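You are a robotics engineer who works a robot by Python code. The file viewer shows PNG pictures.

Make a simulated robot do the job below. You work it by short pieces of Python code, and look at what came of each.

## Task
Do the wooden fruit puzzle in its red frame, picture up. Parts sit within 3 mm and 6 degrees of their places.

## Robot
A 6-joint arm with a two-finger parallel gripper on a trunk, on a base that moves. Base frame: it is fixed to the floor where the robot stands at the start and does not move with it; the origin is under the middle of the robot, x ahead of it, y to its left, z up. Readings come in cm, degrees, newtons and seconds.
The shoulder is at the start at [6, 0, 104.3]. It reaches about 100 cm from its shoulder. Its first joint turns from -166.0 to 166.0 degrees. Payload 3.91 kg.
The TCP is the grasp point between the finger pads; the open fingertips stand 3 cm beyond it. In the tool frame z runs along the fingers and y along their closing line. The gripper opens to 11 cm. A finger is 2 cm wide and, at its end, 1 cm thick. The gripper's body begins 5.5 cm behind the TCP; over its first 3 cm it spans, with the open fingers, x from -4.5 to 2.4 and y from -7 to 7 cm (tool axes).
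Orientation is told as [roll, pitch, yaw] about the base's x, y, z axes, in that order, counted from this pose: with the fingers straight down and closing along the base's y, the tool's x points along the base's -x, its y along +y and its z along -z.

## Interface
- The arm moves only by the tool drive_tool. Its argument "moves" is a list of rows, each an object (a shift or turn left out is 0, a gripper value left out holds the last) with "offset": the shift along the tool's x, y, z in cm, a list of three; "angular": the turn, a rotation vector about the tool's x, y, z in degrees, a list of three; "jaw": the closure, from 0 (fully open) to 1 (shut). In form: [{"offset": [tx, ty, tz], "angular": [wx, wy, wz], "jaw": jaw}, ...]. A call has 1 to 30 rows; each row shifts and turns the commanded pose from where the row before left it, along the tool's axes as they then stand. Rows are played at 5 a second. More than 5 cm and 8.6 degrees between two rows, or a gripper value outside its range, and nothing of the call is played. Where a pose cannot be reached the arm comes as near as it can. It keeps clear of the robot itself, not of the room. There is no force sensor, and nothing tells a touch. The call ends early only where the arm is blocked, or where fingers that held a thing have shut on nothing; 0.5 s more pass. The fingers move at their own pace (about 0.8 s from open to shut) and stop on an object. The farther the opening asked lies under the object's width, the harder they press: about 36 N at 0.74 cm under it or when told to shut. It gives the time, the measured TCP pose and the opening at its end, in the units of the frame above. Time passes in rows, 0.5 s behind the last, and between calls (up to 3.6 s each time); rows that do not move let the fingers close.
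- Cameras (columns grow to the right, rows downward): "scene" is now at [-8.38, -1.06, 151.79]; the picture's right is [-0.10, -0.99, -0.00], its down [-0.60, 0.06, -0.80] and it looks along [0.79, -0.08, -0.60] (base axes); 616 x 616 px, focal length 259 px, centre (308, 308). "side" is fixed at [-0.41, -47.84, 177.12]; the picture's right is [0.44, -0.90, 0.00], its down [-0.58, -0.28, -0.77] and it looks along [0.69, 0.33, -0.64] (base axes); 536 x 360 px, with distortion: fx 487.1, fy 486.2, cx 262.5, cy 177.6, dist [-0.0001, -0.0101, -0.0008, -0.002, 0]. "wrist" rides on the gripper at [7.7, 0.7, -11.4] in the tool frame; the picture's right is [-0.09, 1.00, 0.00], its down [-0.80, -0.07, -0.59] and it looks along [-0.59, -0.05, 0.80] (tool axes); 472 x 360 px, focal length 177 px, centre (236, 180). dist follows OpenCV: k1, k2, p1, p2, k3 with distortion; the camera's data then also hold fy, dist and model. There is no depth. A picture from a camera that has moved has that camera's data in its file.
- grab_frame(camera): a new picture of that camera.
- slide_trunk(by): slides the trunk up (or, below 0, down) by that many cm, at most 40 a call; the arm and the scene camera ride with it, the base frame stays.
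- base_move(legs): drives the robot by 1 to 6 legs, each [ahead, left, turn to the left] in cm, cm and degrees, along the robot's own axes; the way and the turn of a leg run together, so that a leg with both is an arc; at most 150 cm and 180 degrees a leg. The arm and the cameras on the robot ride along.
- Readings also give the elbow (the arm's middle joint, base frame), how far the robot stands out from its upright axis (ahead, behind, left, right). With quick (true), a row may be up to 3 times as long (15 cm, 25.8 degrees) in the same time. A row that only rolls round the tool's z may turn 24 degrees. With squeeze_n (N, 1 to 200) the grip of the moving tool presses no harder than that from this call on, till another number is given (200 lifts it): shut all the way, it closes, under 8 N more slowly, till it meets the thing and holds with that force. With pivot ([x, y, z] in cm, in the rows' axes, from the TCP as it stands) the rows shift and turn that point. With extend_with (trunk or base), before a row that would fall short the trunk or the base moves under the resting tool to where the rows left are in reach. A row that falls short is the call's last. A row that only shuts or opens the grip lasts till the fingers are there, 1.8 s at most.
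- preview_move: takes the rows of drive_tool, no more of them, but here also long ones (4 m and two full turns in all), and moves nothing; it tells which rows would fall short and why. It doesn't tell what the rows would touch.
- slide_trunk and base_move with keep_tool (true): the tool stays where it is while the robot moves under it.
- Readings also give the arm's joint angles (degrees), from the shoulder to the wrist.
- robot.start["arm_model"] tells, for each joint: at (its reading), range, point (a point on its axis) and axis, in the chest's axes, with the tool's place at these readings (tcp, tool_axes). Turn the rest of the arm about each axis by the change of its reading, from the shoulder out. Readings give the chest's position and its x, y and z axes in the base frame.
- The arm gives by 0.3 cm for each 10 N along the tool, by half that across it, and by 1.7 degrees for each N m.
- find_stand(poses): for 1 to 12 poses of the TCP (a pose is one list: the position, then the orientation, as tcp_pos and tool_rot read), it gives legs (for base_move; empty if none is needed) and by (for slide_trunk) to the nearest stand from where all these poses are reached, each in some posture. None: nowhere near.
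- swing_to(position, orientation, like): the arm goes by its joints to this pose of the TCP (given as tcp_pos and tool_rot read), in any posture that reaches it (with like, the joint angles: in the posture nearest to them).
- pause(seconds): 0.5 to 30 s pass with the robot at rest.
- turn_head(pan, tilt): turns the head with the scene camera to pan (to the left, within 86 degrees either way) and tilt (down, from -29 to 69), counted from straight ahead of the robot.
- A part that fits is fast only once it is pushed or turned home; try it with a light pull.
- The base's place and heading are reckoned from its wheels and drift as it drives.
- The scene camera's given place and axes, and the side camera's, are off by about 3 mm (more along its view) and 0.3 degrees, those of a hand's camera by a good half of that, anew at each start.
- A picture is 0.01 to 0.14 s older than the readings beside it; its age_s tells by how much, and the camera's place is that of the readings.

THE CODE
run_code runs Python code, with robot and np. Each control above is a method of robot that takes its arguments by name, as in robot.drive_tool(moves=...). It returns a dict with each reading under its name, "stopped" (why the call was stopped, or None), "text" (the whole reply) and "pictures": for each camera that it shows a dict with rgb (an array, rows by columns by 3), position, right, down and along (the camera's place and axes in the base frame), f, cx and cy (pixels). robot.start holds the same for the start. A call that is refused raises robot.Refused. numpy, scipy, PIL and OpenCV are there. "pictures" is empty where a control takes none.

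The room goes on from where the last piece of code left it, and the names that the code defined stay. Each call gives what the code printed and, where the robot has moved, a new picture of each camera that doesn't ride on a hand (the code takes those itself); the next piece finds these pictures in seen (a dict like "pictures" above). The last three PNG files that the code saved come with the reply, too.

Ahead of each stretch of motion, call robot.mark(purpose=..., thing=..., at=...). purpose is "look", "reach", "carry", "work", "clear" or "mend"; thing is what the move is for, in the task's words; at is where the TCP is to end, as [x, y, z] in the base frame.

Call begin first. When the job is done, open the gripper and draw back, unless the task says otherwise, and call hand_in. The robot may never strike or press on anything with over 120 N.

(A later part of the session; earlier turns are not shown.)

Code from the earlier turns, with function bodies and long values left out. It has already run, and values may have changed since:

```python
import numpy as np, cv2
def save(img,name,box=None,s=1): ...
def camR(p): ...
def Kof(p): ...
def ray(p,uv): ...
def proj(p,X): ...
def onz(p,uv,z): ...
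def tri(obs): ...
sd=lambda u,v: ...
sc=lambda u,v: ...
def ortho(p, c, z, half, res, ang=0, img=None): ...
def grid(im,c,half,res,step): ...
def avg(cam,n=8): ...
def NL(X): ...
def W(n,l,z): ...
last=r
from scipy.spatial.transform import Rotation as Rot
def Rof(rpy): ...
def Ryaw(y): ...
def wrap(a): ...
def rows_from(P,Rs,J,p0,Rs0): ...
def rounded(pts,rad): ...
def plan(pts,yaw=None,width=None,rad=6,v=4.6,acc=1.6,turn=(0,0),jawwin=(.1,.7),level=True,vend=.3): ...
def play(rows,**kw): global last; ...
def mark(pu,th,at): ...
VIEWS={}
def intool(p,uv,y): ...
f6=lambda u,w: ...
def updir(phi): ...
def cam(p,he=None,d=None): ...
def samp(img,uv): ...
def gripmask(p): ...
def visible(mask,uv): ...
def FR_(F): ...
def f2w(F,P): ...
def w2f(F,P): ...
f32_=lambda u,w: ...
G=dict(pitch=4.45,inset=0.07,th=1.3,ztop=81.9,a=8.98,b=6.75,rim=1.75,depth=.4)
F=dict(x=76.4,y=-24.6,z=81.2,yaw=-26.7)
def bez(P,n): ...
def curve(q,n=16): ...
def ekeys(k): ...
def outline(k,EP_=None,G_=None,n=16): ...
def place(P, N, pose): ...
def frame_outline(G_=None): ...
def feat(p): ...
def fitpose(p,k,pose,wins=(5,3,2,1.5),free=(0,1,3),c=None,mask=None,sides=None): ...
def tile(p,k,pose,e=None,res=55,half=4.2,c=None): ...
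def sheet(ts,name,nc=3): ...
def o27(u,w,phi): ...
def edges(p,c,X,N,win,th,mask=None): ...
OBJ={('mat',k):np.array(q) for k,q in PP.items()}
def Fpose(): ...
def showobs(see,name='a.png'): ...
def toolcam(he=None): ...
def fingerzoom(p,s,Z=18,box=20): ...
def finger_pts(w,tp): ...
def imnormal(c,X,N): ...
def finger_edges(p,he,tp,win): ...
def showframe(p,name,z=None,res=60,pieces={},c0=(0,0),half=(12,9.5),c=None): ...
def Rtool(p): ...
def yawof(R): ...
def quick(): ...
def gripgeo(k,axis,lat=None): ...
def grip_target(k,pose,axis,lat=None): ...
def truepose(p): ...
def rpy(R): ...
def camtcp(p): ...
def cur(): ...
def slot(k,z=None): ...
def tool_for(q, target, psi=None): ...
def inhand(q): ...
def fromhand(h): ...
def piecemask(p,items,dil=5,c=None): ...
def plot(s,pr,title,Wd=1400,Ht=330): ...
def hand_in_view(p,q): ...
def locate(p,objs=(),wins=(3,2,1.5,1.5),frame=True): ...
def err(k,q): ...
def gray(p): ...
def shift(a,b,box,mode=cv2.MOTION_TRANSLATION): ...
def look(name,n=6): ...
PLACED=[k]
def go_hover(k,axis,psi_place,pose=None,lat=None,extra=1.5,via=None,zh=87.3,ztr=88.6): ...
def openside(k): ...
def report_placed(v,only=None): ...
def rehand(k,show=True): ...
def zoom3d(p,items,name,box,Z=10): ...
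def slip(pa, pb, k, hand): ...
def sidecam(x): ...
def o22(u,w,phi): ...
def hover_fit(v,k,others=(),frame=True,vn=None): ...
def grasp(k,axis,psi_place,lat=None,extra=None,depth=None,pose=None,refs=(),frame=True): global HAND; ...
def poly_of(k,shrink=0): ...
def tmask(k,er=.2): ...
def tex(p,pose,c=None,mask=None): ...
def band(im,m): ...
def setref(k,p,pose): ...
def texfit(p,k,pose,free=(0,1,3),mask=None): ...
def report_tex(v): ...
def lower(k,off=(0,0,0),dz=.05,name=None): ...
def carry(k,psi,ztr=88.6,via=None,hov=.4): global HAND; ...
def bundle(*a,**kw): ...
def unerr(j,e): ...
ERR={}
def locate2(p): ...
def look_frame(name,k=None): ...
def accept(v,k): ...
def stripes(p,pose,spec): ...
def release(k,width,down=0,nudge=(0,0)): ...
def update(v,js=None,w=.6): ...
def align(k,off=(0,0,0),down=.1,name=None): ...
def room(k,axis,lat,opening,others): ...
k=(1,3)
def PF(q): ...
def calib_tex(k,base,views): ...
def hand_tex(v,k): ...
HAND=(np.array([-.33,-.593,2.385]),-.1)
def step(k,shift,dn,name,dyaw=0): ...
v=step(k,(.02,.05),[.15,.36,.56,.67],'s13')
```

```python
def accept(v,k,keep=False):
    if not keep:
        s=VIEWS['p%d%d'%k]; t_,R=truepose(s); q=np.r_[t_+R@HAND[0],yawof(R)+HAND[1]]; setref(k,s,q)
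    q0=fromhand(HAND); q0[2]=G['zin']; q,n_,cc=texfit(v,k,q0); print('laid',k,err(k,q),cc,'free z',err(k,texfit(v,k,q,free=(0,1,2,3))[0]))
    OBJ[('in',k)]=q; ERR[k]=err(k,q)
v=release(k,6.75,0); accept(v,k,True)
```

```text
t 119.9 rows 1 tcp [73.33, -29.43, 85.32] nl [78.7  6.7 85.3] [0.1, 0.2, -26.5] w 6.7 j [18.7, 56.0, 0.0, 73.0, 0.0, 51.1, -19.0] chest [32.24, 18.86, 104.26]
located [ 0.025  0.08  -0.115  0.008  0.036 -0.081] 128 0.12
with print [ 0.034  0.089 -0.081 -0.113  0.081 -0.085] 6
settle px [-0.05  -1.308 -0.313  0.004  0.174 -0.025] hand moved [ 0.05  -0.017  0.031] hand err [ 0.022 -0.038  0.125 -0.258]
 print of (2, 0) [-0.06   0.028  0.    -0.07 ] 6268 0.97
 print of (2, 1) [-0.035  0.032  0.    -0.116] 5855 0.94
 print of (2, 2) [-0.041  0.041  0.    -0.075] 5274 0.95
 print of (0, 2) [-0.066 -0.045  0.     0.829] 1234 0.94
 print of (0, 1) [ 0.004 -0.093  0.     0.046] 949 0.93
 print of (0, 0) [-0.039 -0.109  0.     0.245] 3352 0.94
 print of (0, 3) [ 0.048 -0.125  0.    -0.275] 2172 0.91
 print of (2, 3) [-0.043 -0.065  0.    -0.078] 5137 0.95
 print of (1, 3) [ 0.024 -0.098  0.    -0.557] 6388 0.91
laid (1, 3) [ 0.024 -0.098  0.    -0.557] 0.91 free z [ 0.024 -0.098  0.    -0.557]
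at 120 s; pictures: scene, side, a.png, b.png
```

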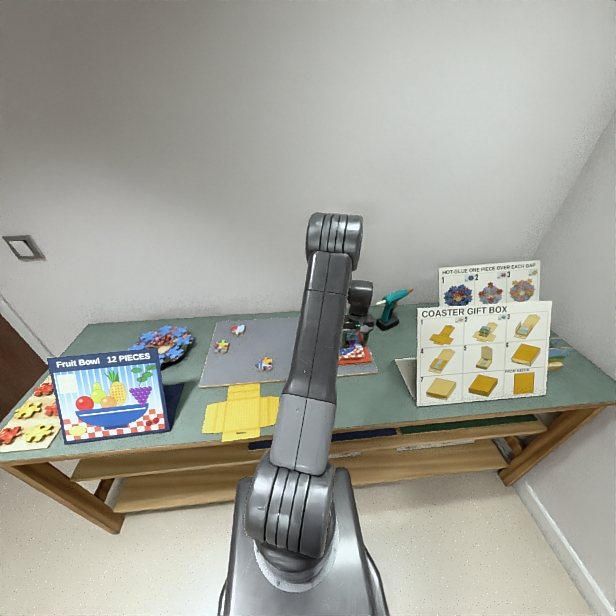

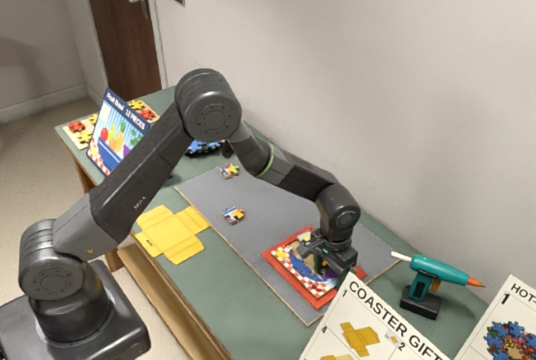

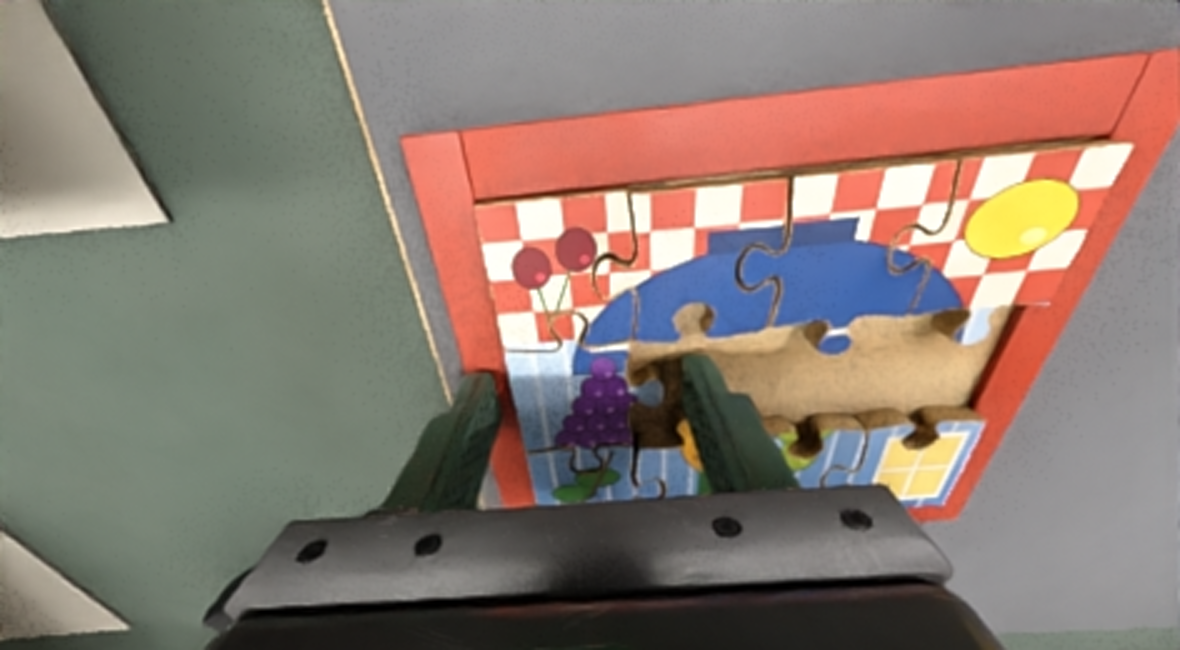

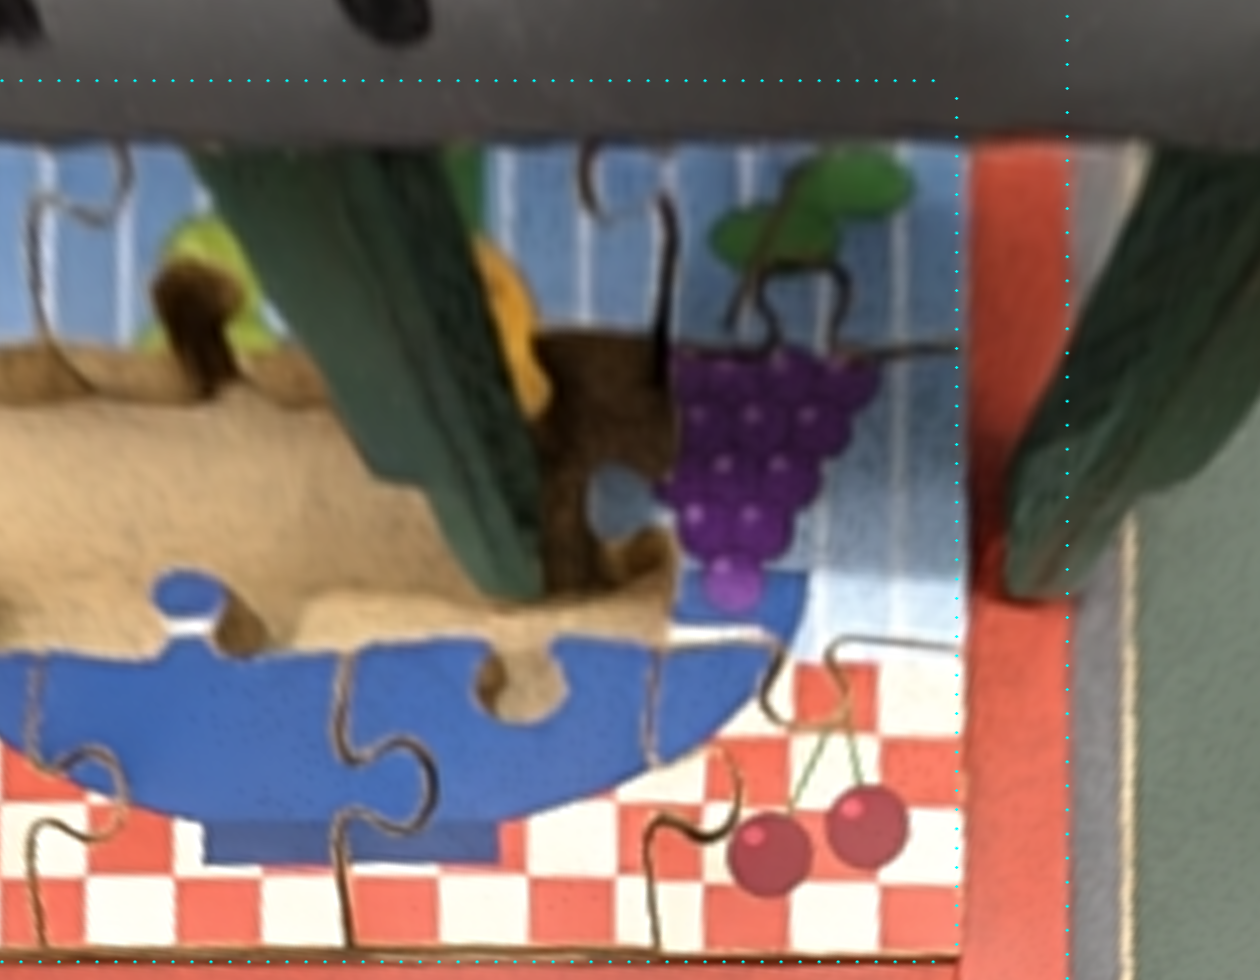

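```python
ERR[k]=ERR[k]+[0,.04,0,.15]; ERR[(2,3)]=np.array([-.045,-.04,0,.1])
for j in ERR: OBJ[('in',j)]=unerr(j,ERR[j])
k=(1,1); print(gripgeo(k,'LR'),room(k,'LR',None,6.7,PLACED))
v=go_hover(k,'LR',0)
hover_fit(v,k,[(1,2)],frame=False)
```

```text
(array([0.003, 0.032]), np.float64(4.615086544124655)) [0.15, 0.02]
t 124.1 rows 15 tcp [99.24, 12.68, 87.19] nl [83.  55.9 87.2] [-0.2, 0.1, -33.1] w 6.14 j [-29.4, 57.9, 0.0, 64.6, 0.0, 57.6, 35.6] chest [32.26, 19.11, 104.23]
(1, 1) [-0.033 -0.012  0.     0.118] (183, 0.42)
(1, 2) [-0.046 -0.011  0.    -0.014] (94, 0.41)
HE [ 0.173  0.099 -0.12   0.152 -0.1   -0.015  0.049  0.   ] TP [0.071 0.97 ]
G ['pitch', 'inset', 'th', 'ztop', 'a', 'b', 'rim', 'eb', 'zin'] [ 4.404  0.066  1.146 82.26   8.825  6.657  1.671  0.568 82.846] +- [0.007 0.002 0.011 0.04  0.013 0.009 0.004 0.045 1.   ]
F [ 76.329 -24.175  82.036 -26.366] [0.022 0.024 0.039 0.063] {0: array([ 0.025, -0.084, -0.238])}
worst []
d [ 0.03   0.01  -0.004 -0.047 -0.006  0.015]
at 124 s; pictures: scene, side, a.png, b.png
```

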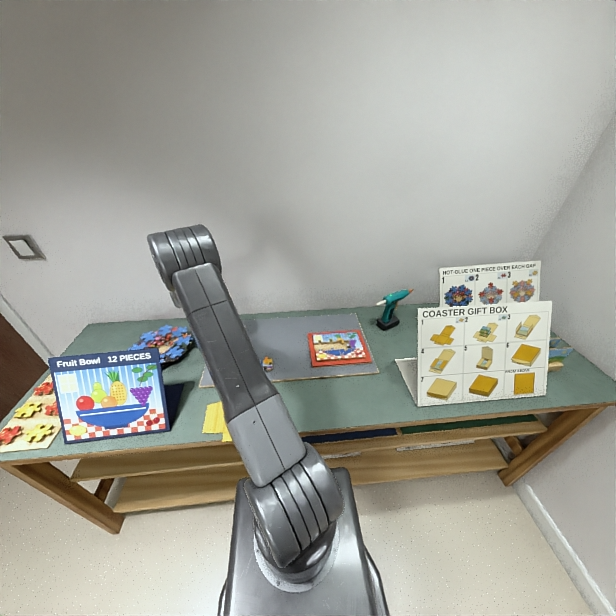

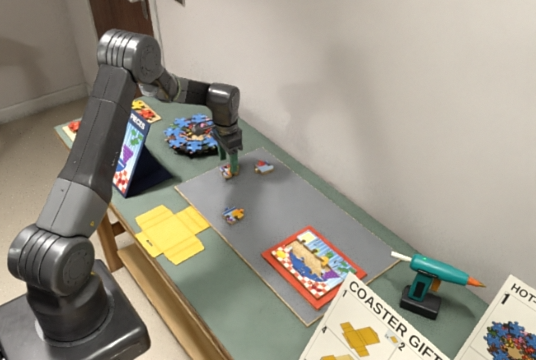

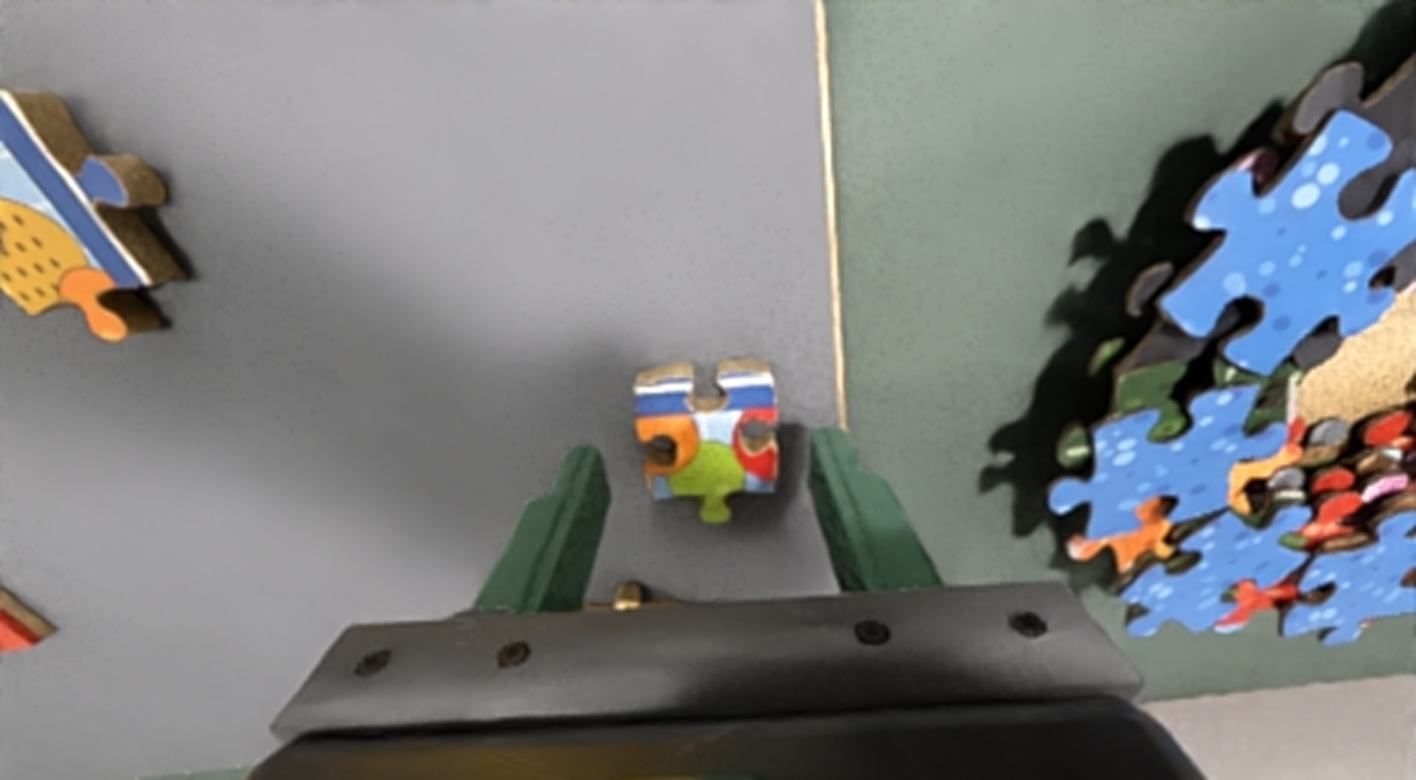

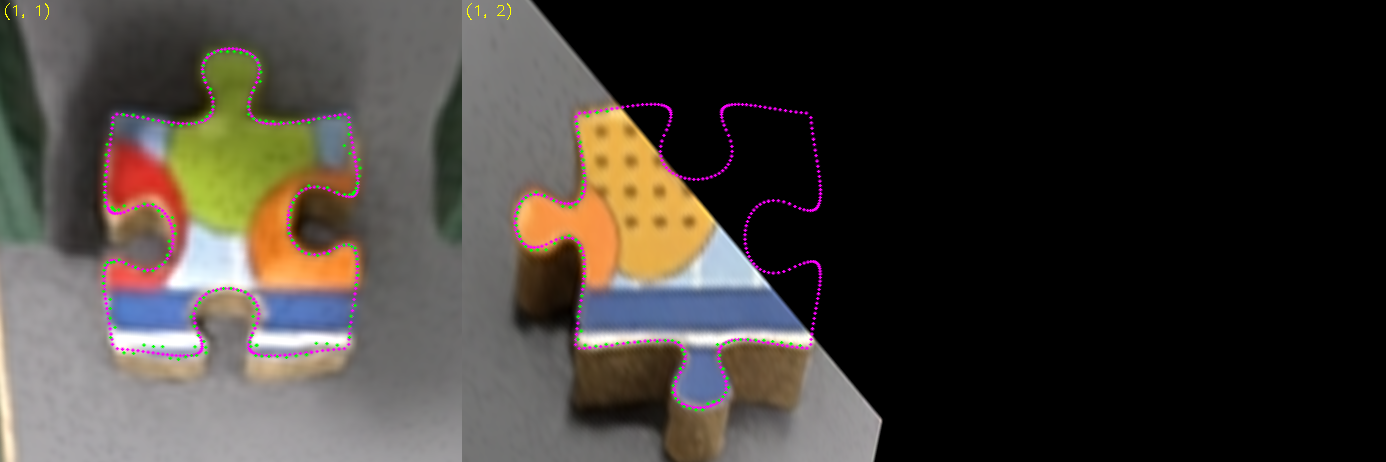

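```python
print(room(k,'LR',None,5.4,PLACED))
calib_tex(k,'h11',['h02','g02','h01','g01','h00','g00'])
v=grasp(k,'LR',0,refs=[(1,2)],depth=.55,frame=False)
hand_tex(v,k)
if abs(last['gripper_width']-gripgeo(k,'LR')[1])<.15: v=carry(k,0); hand_tex(v,k)
```

```text
[0.51, 0.3]
  h11 view [-0.046 -0.487] edge-print [ 0.    -0.003] 0.07 (180, 0.31) 1.0
  h02 view [ 1.022 -0.376] edge-print [ 0.044 -0.004] -0.33 (184, 0.32) 0.91
  g02 view [ 1.209 -0.446] edge-print [0.047 0.003] -0.26 (183, 0.35) 0.92
  h01 view [0.833 0.023] edge-print [0.052 0.019] 0.0 (126, 0.26) 0.87
  g01 view [0.991 0.023] edge-print [0.056 0.012] 0.35 (152, 0.31) 0.9
  h00 view [ 0.49  -0.464] edge-print [0.048 0.007] 0.22 (143, 0.33) 0.91
  g00 view [ 0.581 -0.541] edge-print [0.053 0.007] 0.38 (164, 0.33) 0.91
 offset [0.018 0.015 0.031] 0.02796719265332263
correction [ 0.157 -0.048 -2.381] -0.09033311972081037 width 4.6144657610918784 geo [0.   0.03]
t 126.7 rows 5 tcp [99.33, 12.49, 84.88] nl [83.1 55.8 84.9] [-0.5, 0.1, -33.0] w 4.61 j [-29.4, 60.2, 0.0, 64.5, -0.4, 55.5, 35.9] chest [32.27, 19.11, 104.23]
located [-0.012  0.075 -0.063  0.053 -0.023 -0.012] 43 0.24
aim miss [0.122 0.034 0.149]
in hand (array([0.041, 0.008, 2.599]), np.float64(-0.16684652221900365)) (138, 0.49) moved [ 0.109  0.03   0.    -0.278]
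 by print [0.041 0.006 2.599] -0.03 0.89
 by print [0.137 0.014 2.391] 0.06 0.89
t 130.9 rows 15 tcp [77.36, -22.28, 86.6] nl [79.1 14.9 86.6] [-0.1, 0.0, -26.2] w 4.62 j [10.4, 52.3, 0.0, 78.4, -0.3, 49.2, -10.8] chest [32.03, 19.03, 104.2]
located [-0.077 -0.049 -0.054 -0.007  0.02   0.017] 153 0.13
with print [-0.061 -0.036 -0.054 -0.074  0.083  0.044] 6
hand (array([0.041, 0.008, 2.599]), np.float64(-0.16684652221900365)) now (array([ 0.039, -0.   ,  2.599]), np.float64(-0.003107786072735763)) (136, 0.54) slip [-0.103  0.089 -0.091 -0.211 -0.028  0.126] 
err [0.049 0.073 1.194 0.168] tilt [ -0.358   0.091 -26.195]
 print of (2, 0) [-0.054  0.017  0.    -0.027] 6268 0.96
 print of (2, 1) [-0.034  0.026  0.    -0.049] 5666 0.94
 print of (2, 2) [-0.04   0.04   0.    -0.077] 5274 0.95
 print of (0, 1) [-0.003 -0.103  0.    -0.066] 1974 0.9
 print of (0, 3) [ 0.034 -0.118  0.     0.013] 3196 0.9
 print of (2, 3) [-0.045 -0.062  0.     0.014] 5137 0.95
 print of (1, 3) [ 0.015 -0.099  0.    -0.244] 6388 0.96
 by print [ 0.036 -0.005  2.599] -0.14 0.89
 by print [ 0.105 -0.001  2.453] -0.03 0.89
at 131 s; pictures: scene, side, a.png, b.png
```

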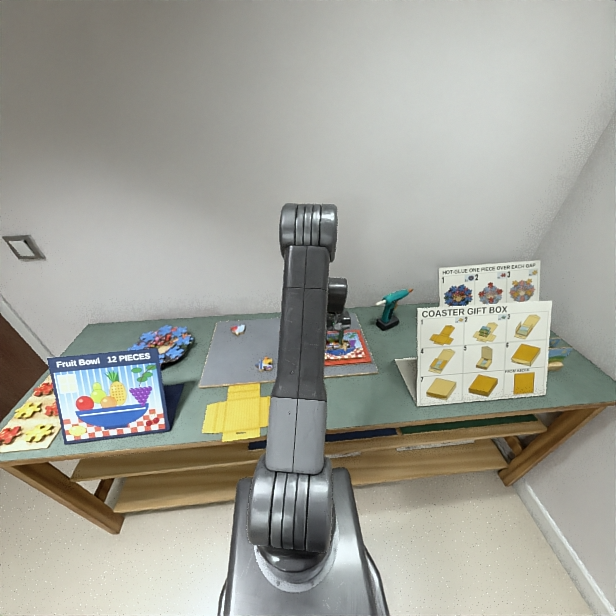

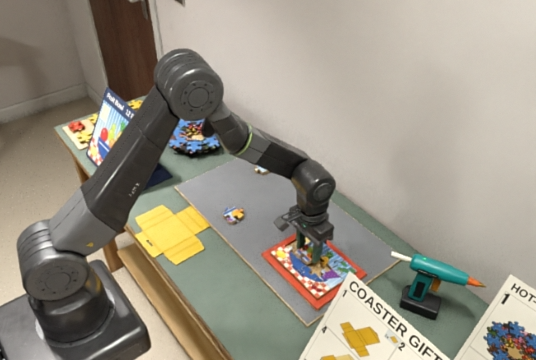

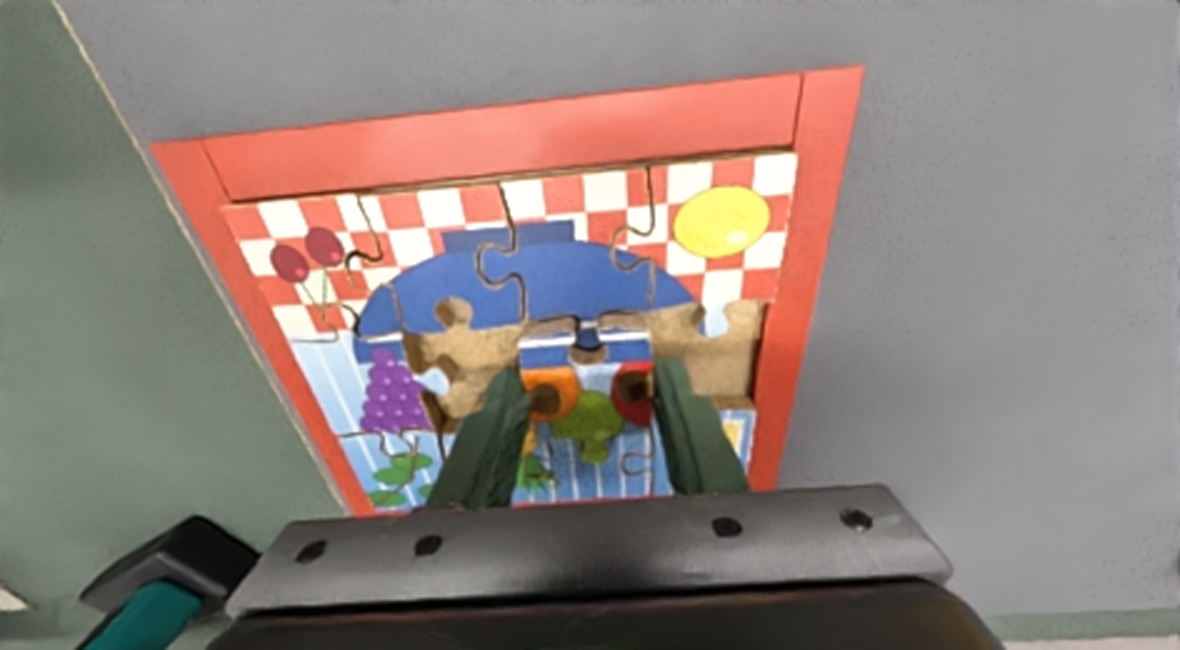

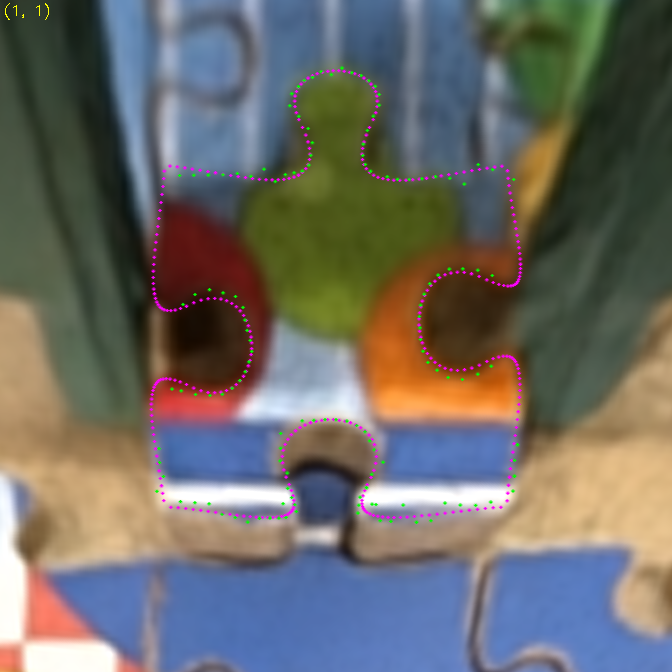

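```python
HAND=(np.array([.118,.005,2.43]),-.03); print(err(k,fromhand(HAND)))
v=step(k,(-.055,-.03),[.03,.09,.17,.25,.33,.44,.56],'e11',-.2)
```

```text
[ 0.043 -0.007  1.363  0.141]
t 132.5 rows 7 tcp [77.34, -22.33, 86.25] nl [79.1 14.8 86.2] [-0.1, 0.0, -26.2] w 4.62 j [10.4, 52.7, 0.0, 78.6, -0.3, 48.6, -10.8] chest [32.02, 19.03, 104.2]
located [ 0.075 -0.109 -0.042 -0.019 -0.012 -0.041] 154 0.14
with print [ 0.097 -0.085 -0.045 -0.128  0.07  -0.004] 6
moved [ 0.016 -0.041 -0.453] slip px [ 0.03   0.014 -0.013  0.016  0.02   0.032] err [ 0.057 -0.05   0.909  0.144]
 print of (2, 0) [-0.048  0.017  0.    -0.088] 6268 0.96
 print of (2, 1) [-0.004 -0.003  0.    -0.466] 5441 0.94
 print of (2, 2) [-0.033  0.035  0.    -0.1  ] 5274 0.95
 print of (0, 1) [ 0.019 -0.197  0.     0.766] 1797 0.9
 print of (0, 3) [ 0.031 -0.134  0.    -0.132] 2834 0.91
 print of (2, 3) [-0.042 -0.066  0.     0.027] 5137 0.95
 print of (1, 3) [ 0.02  -0.103  0.    -0.227] 6388 0.96
at 133 s; pictures: scene, side, a.png
```

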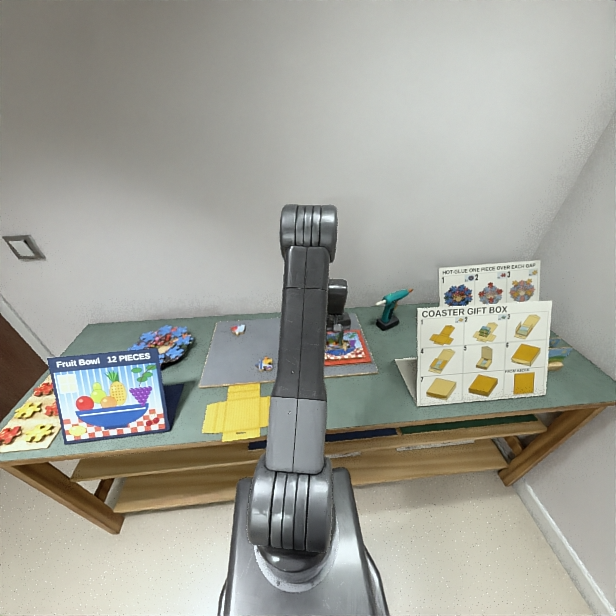

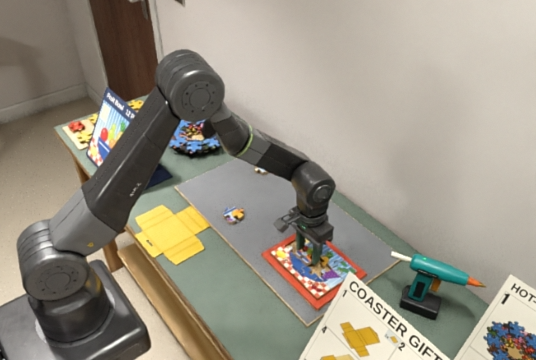

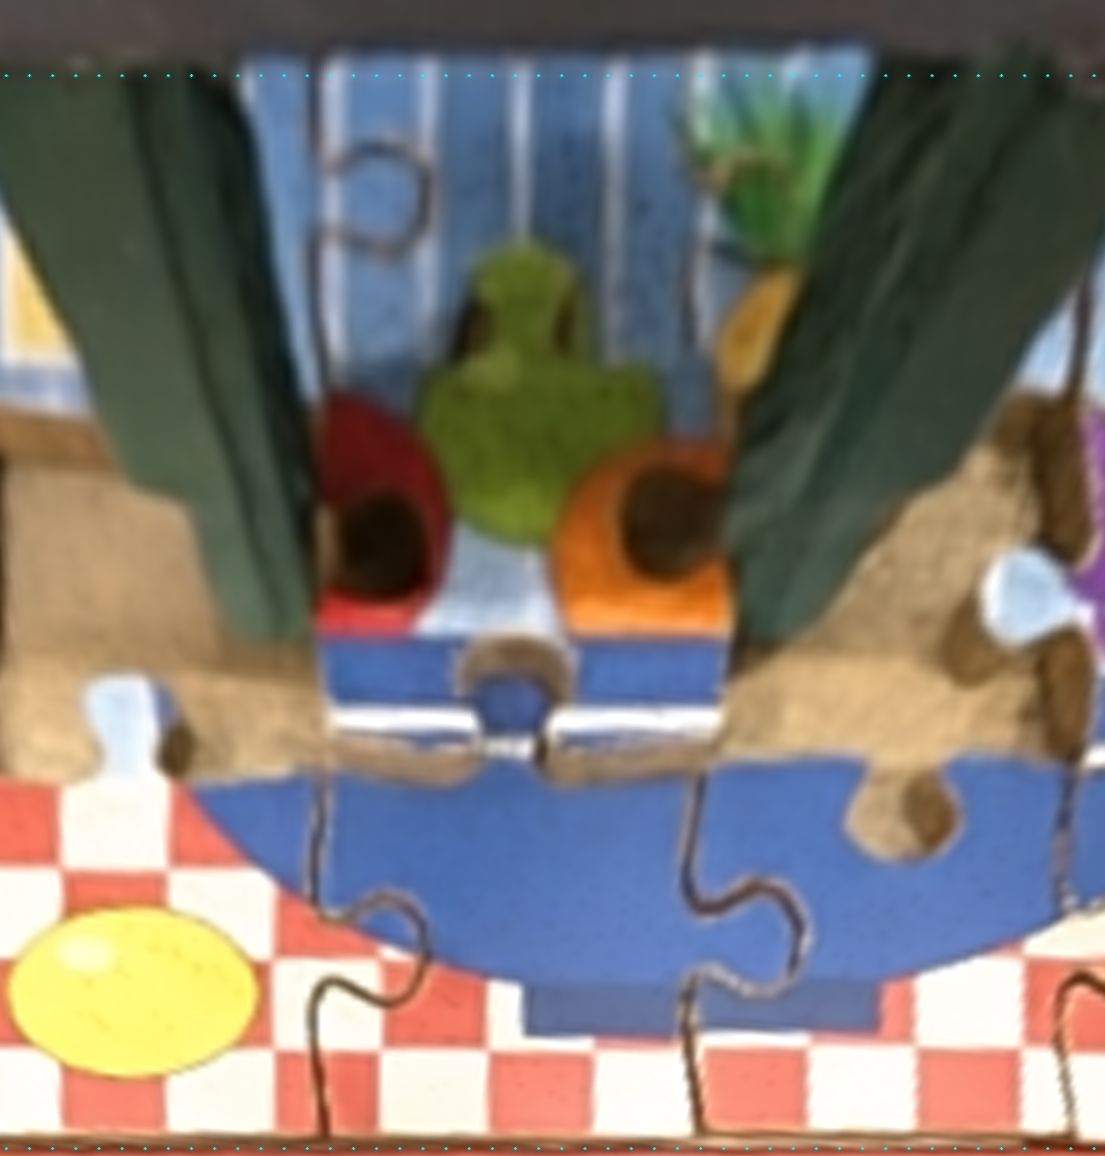

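```python
v=step(k,(-.02,.01),[.14,.33,.52,.66,.73],'s11')
```

```text
t 133.8 rows 5 tcp [77.44, -22.14, 85.37] nl [79.1 15.  85.4] [-0.1, 0.0, -26.2] w 4.62 j [10.3, 53.5, 0.0, 78.6, -0.3, 47.8, -10.7] chest [32.02, 19.03, 104.2]
located [ 0.051 -0.06   0.029  0.011 -0.007  0.005] 146 0.14
with print [ 0.068 -0.045  0.028 -0.066  0.063  0.041] 6
moved [-0.089  0.033 -0.785] slip px [ 0.055  0.013 -0.024  0.016  0.006  0.046] err [-0.031 -0.017  0.124  0.143]
 print of (2, 0) [-0.047  0.015  0.    -0.053] 6268 0.96
 print of (2, 1) [-0.011 -0.01   0.    -0.331] 5074 0.94
 print of (2, 2) [-0.037  0.037  0.    -0.037] 5274 0.95
 print of (0, 1) [ 0.017 -0.109  0.     0.93 ] 1958 0.91
 print of (0, 3) [ 0.023 -0.118  0.     0.188] 2365 0.9
 print of (2, 3) [-0.043 -0.063  0.     0.06 ] 5137 0.96
 print of (1, 3) [ 0.014 -0.103  0.    -0.317] 6388 0.96
at 134 s; pictures: scene, side, a.png
```

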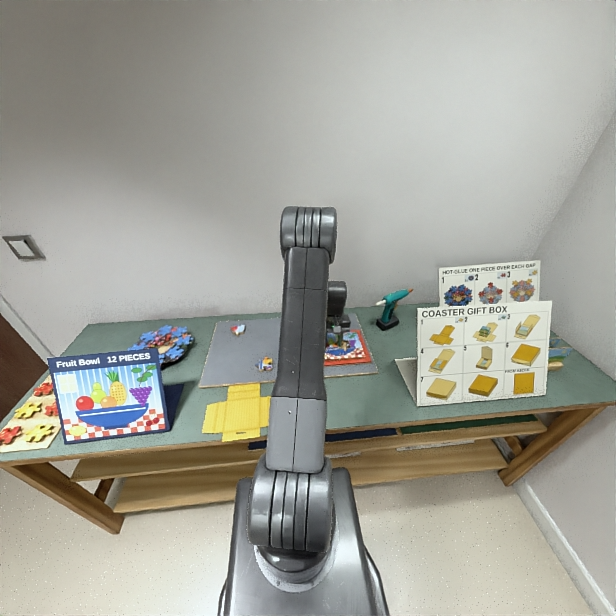

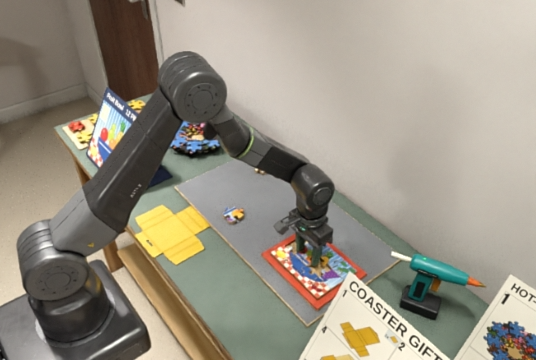

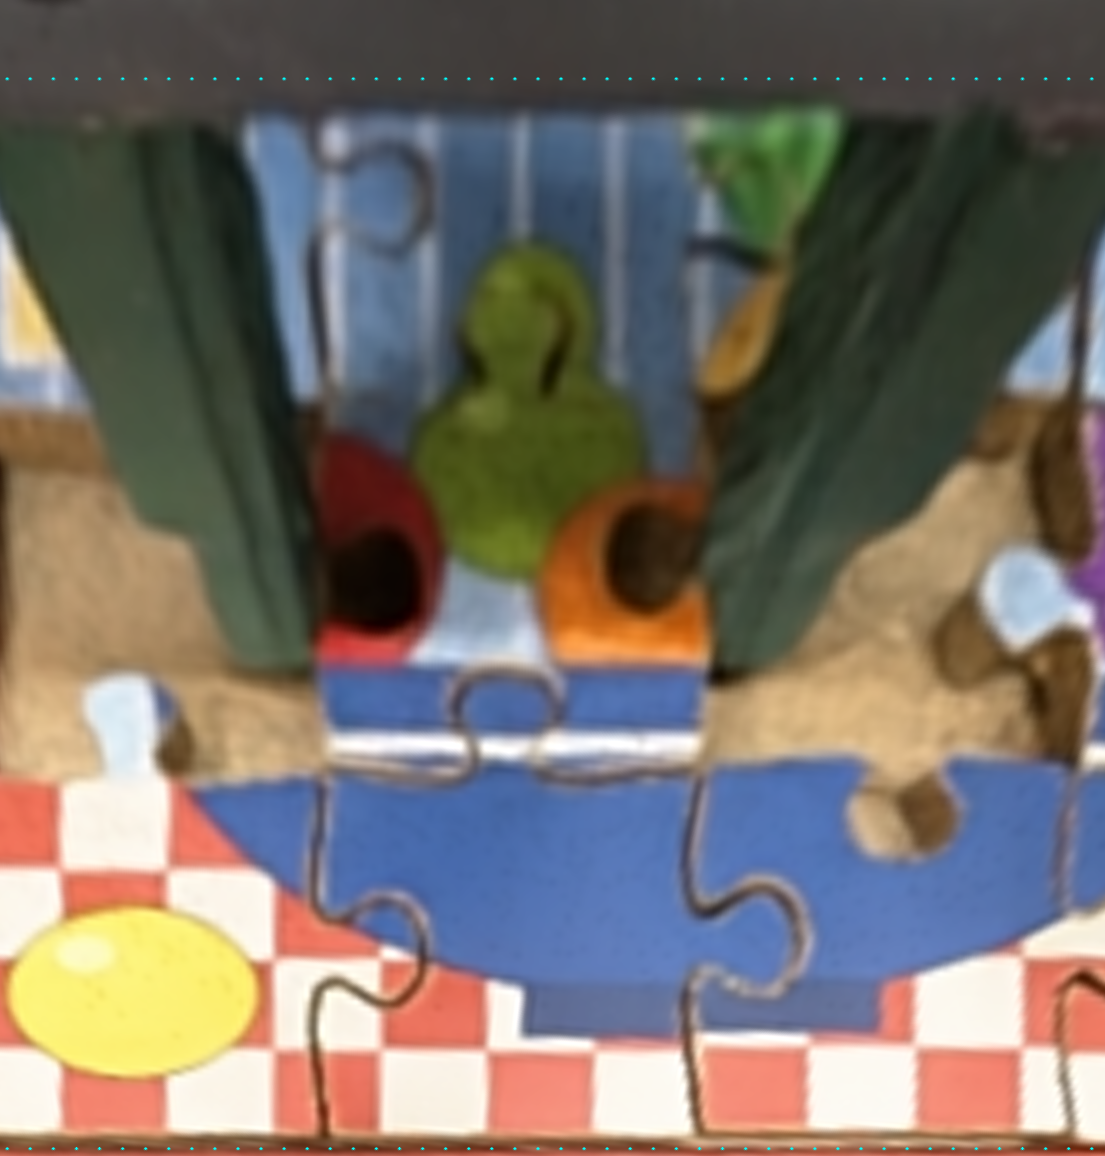

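```python
ERR[(2,1)]=ERR[(2,1)]+[.025,-.036,0,-.28]; OBJ[('in',(2,1))]=unerr((2,1),ERR[(2,1)])
v=release(k,5.4,.07); accept(v,k,True)
```

```text
t 134.7 rows 2 tcp [77.26, -22.08, 85.31] nl [78.9 15.  85.3] [-0.1, 0.1, -26.2] w 5.39 j [10.4, 53.6, 0.0, 78.6, -0.3, 47.8, -10.7] chest [32.02, 19.03, 104.2]
located [-0.105 -0.002 -0.038  0.034  0.017  0.025] 145 0.16
with print [-0.09   0.013 -0.037 -0.035  0.082  0.05 ] 6
settle px [ 0.016 -0.221 -0.002  0.044 -0.108  0.079] hand moved [ 0.021 -0.013 -0.083] hand err [-0.009 -0.031  0.041  0.117]
 print of (2, 0) [-0.051  0.016  0.    -0.052] 6268 0.96
 print of (2, 1) [-0.012 -0.015  0.    -0.519] 5855 0.94
 print of (2, 2) [-0.04   0.034  0.    -0.062] 5274 0.95
 print of (0, 1) [ 0.021 -0.107  0.     0.741] 2784 0.88
 print of (0, 3) [ 0.017 -0.102  0.     0.584] 1743 0.93
 print of (2, 3) [-0.045 -0.065  0.     0.051] 5137 0.95
 print of (1, 3) [ 0.015 -0.105  0.    -0.322] 6388 0.96
 print of (1, 1) [-0.01  -0.032  0.     0.245] 4830 0.9
laid (1, 1) [-0.01  -0.032  0.     0.245] 0.9 free z [-0.014 -0.074  0.091  0.303]
at 135 s; pictures: scene, side, a.png, b.png
```

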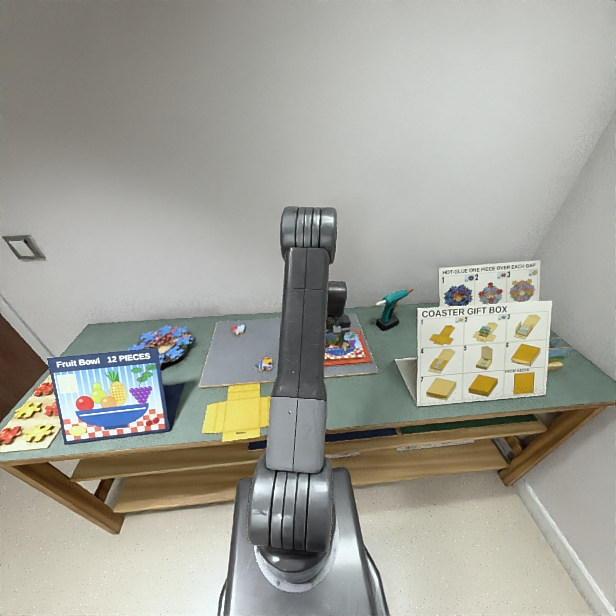

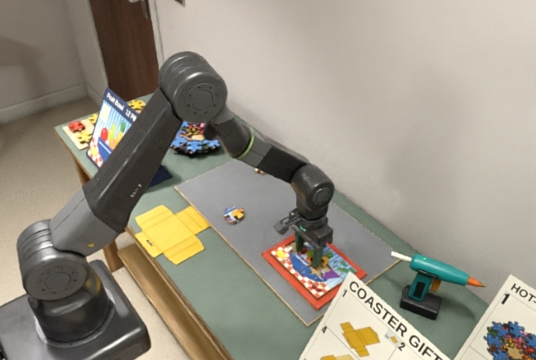

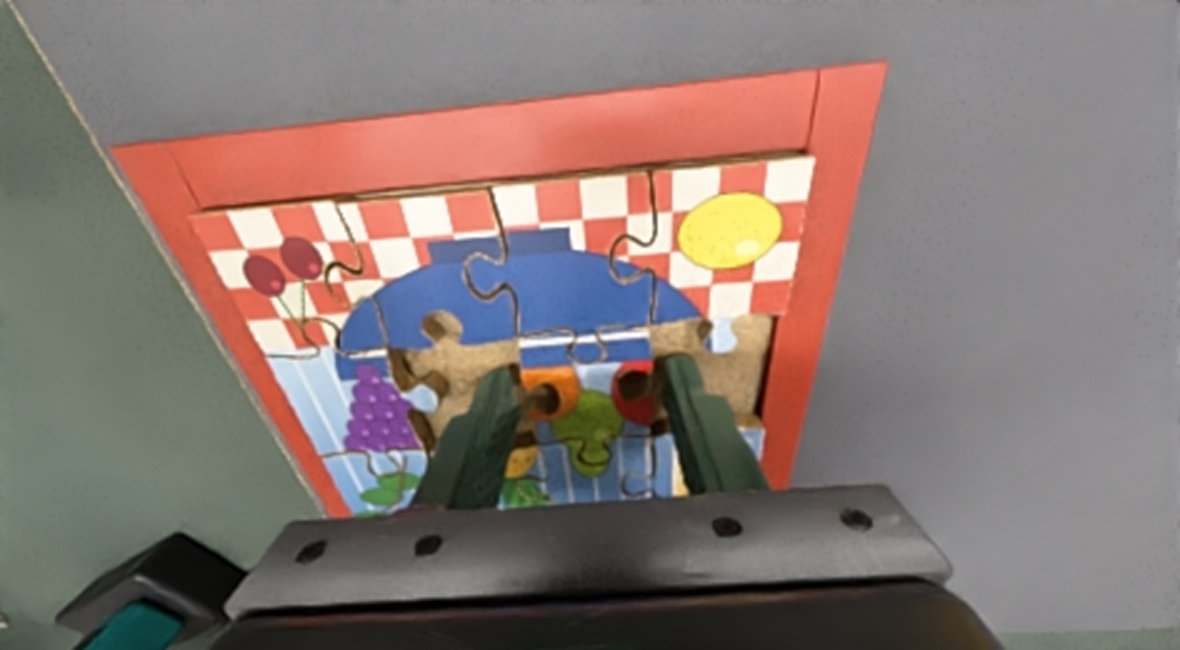

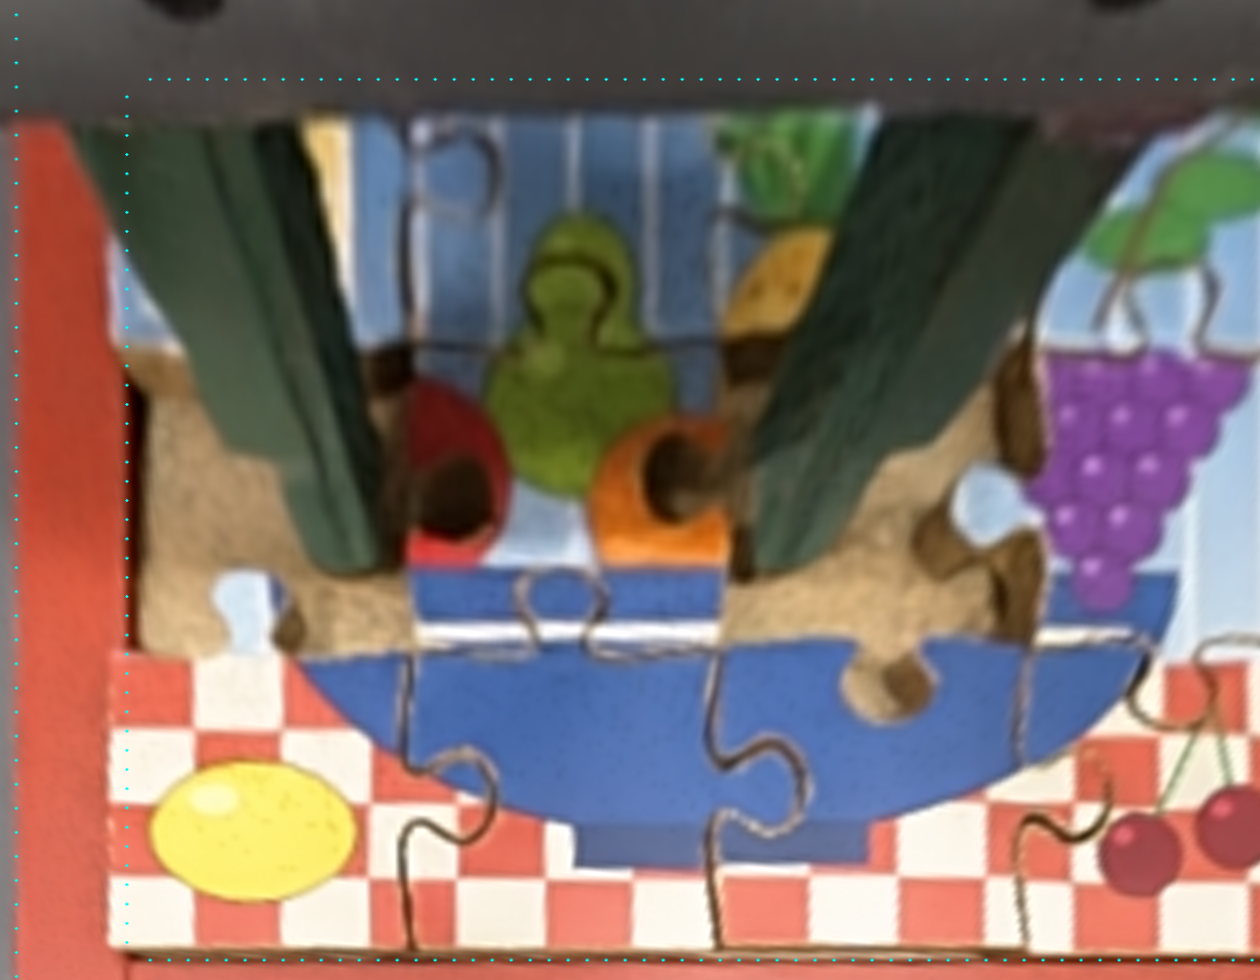

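```python
ERR[k]=ERR[k]+[-.01,.03,0,0]; OBJ[('in',k)]=unerr(k,ERR[k])
k=(1,2)
v=go_hover(k,'TB',90,ztr=88.2)
hover_fit(v,k,[],frame=True)
calib_tex(k,'h12',['h02','g02','h01','g01','h03','h13','h11'])
```

```text
t 137.5 rows 10 tcp [83.11, 2.76, 87.44] nl [73.  39.8 87.4] [-0.2, 0.1, -26.2] w 6.99 j [-18.1, 45.0, 0.0, 93.4, -0.3, 41.8, 17.7] chest [32.12, 19.04, 104.2]
located [ 0.01  -0.002  0.013 -0.021 -0.006 -0.003] 57 0.1
(1, 2) [ 0.04  -0.001  0.     0.113] (182, 0.36)
HE [ 0.175  0.1   -0.119  0.156 -0.108 -0.013  0.056  0.   ] TP [0.071 0.97 ]
G ['pitch', 'inset', 'th', 'ztop', 'a', 'b', 'rim', 'eb', 'zin'] [ 4.404  0.066  1.146 82.264  8.825  6.659  1.671  0.573 82.85 ] +- [0.006 0.002 0.011 0.039 0.013 0.009 0.004 0.045 1.   ]
F [ 76.327 -24.175  82.035 -26.367] [0.022 0.024 0.039 0.062] {0: array([ 0.028, -0.082, -0.24 ])}
worst []
d [-0.01  -0.01  -0.018 -0.045  0.01   0.018]
  h12 view [ 0.478 -0.078] edge-print [-0.  0.] 0.01 (180, 0.31) 1.0
  h02 view [-0.13  -0.049] edge-print [-0.027 -0.015] -0.63 (95, 0.34) 0.83
  g02 view [-0.142 -0.042] edge-print [-0.02  -0.022] -0.72 (90, 0.35) 0.81
  h01 view [-0.538 -0.18 ] edge-print [-0.023 -0.004] -0.09 (182, 0.32) 0.88
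  g01 view [-0.626 -0.194] edge-print [-0.026 -0.016] -0.43 (178, 0.34) 0.86
  h03 view [-1.251 -0.469] edge-print [-0.052 -0.022] -0.28 (181, 0.29) 0.9
  h13 view [-0.285  0.162] edge-print [-0.01  -0.008] -0.32 (76, 0.4) 0.84
  h11 view [-0.148 -1.116] edge-print [-0.009 -0.03 ] -0.49 (95, 0.36) 0.89
 offset [-0.012 -0.006  0.027] -0.26742720469638404
at 138 s; pictures: scene, side, a.png, b.png
```

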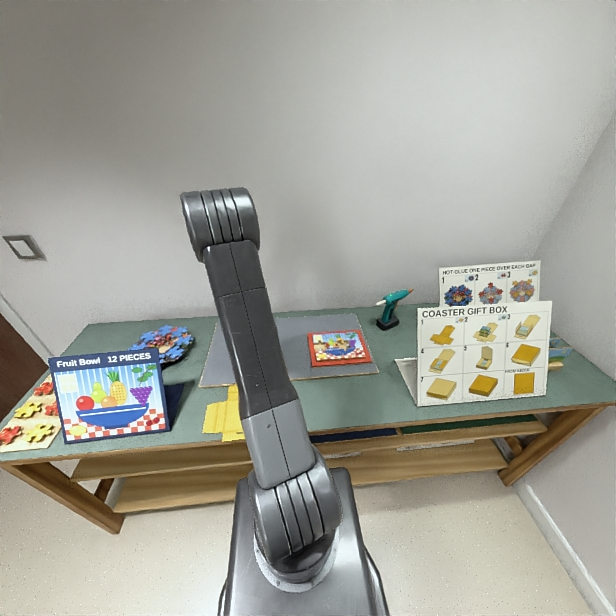

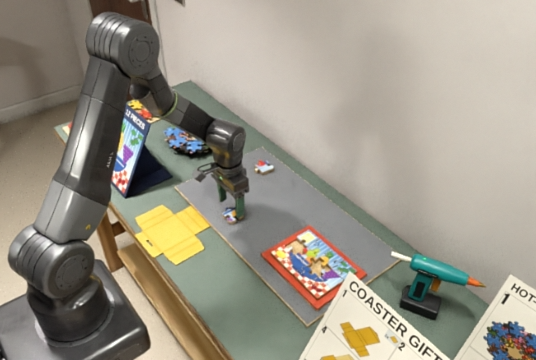

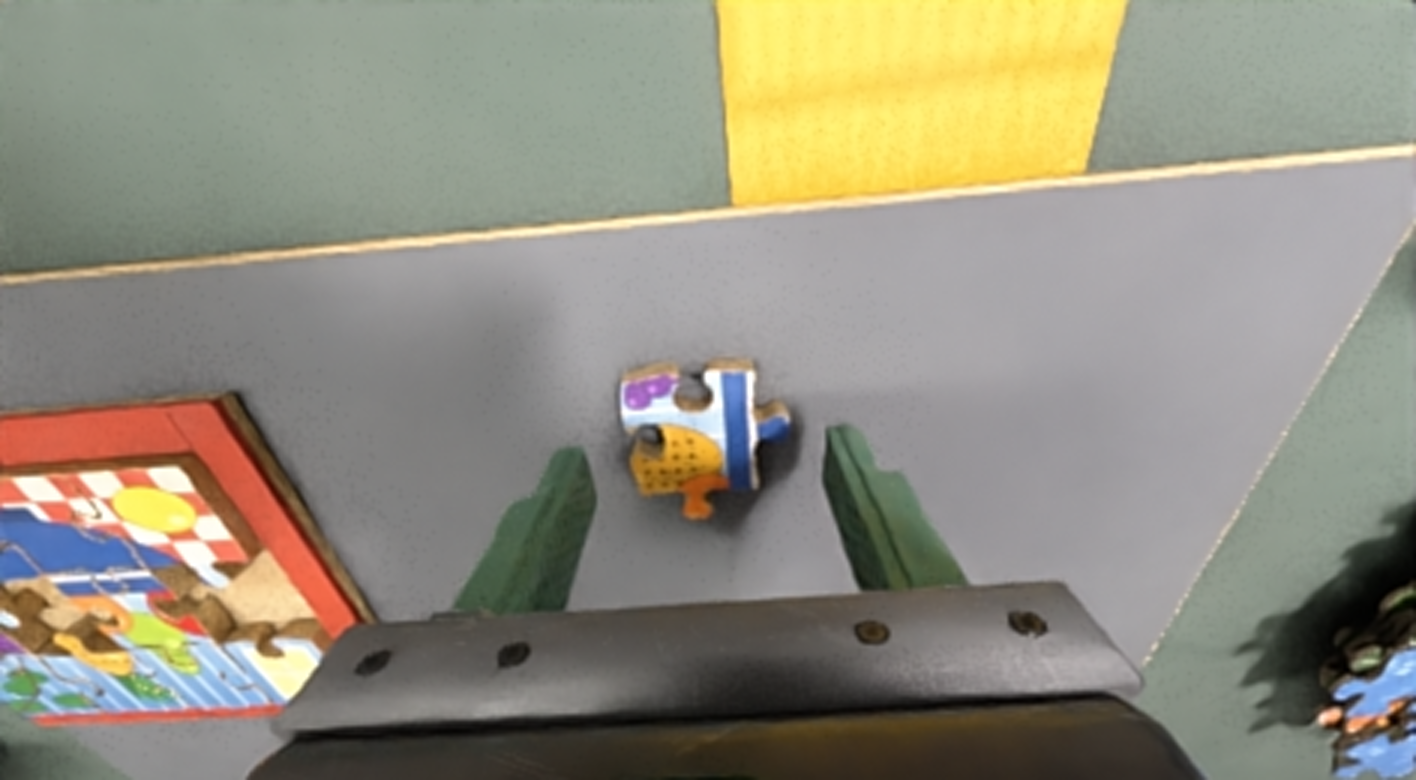

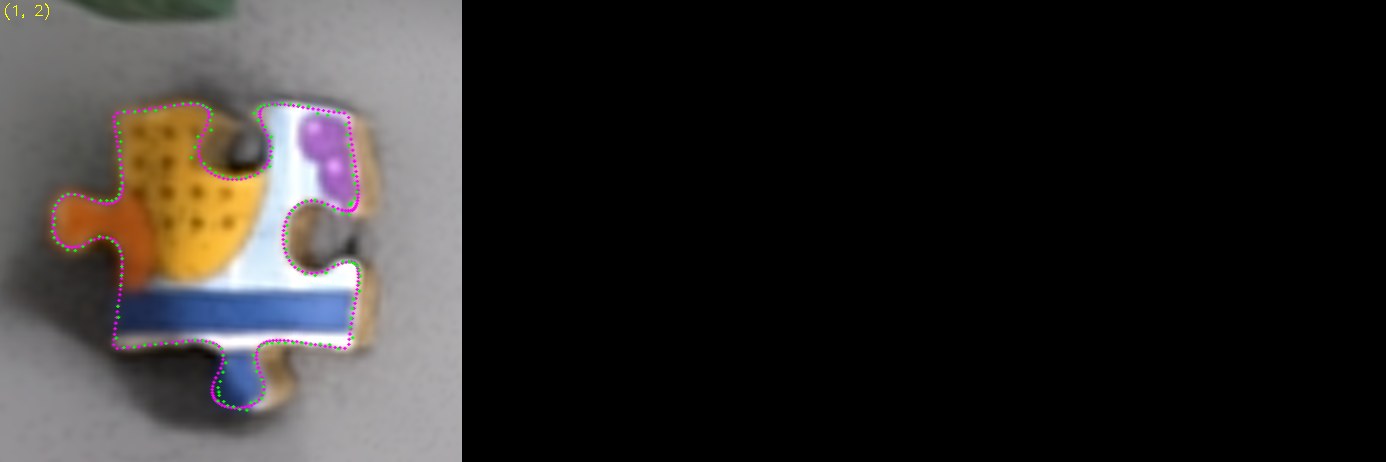

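```python
v=grasp(k,'TB',90,depth=.38,frame=True)
hand_tex(v,k)
```

```text
correction [ 0.041 -0.036 -2.537] -0.15717736739213706 width 5.525038285003122 geo [ 0.096 -0.459]
t 140.5 rows 5 tcp [82.94, 2.58, 84.75] nl [72.9 39.6 84.8] [-0.3, 0.1, -26.7] w 5.52 j [-17.9, 48.2, 0.0, 93.5, -0.2, 38.3, 18.1] chest [32.12, 19.03, 104.21]
located [-0.042 -0.01   0.034 -0.04  -0.011 -0.044] 45 0.09
aim miss [ 0.037 -0.06  -0.144]
in hand (array([-0.027, -0.475,  2.478]), np.float64(-89.37729917621954)) (147, 0.35) moved [-0.037 -0.053  0.     0.262]
 by print [-0.038 -0.472  2.478] -89.55 0.91
 by print [-0.017 -0.471  2.442] -89.53 0.91
at 140 s; pictures: scene, side, a.png, b.png
```

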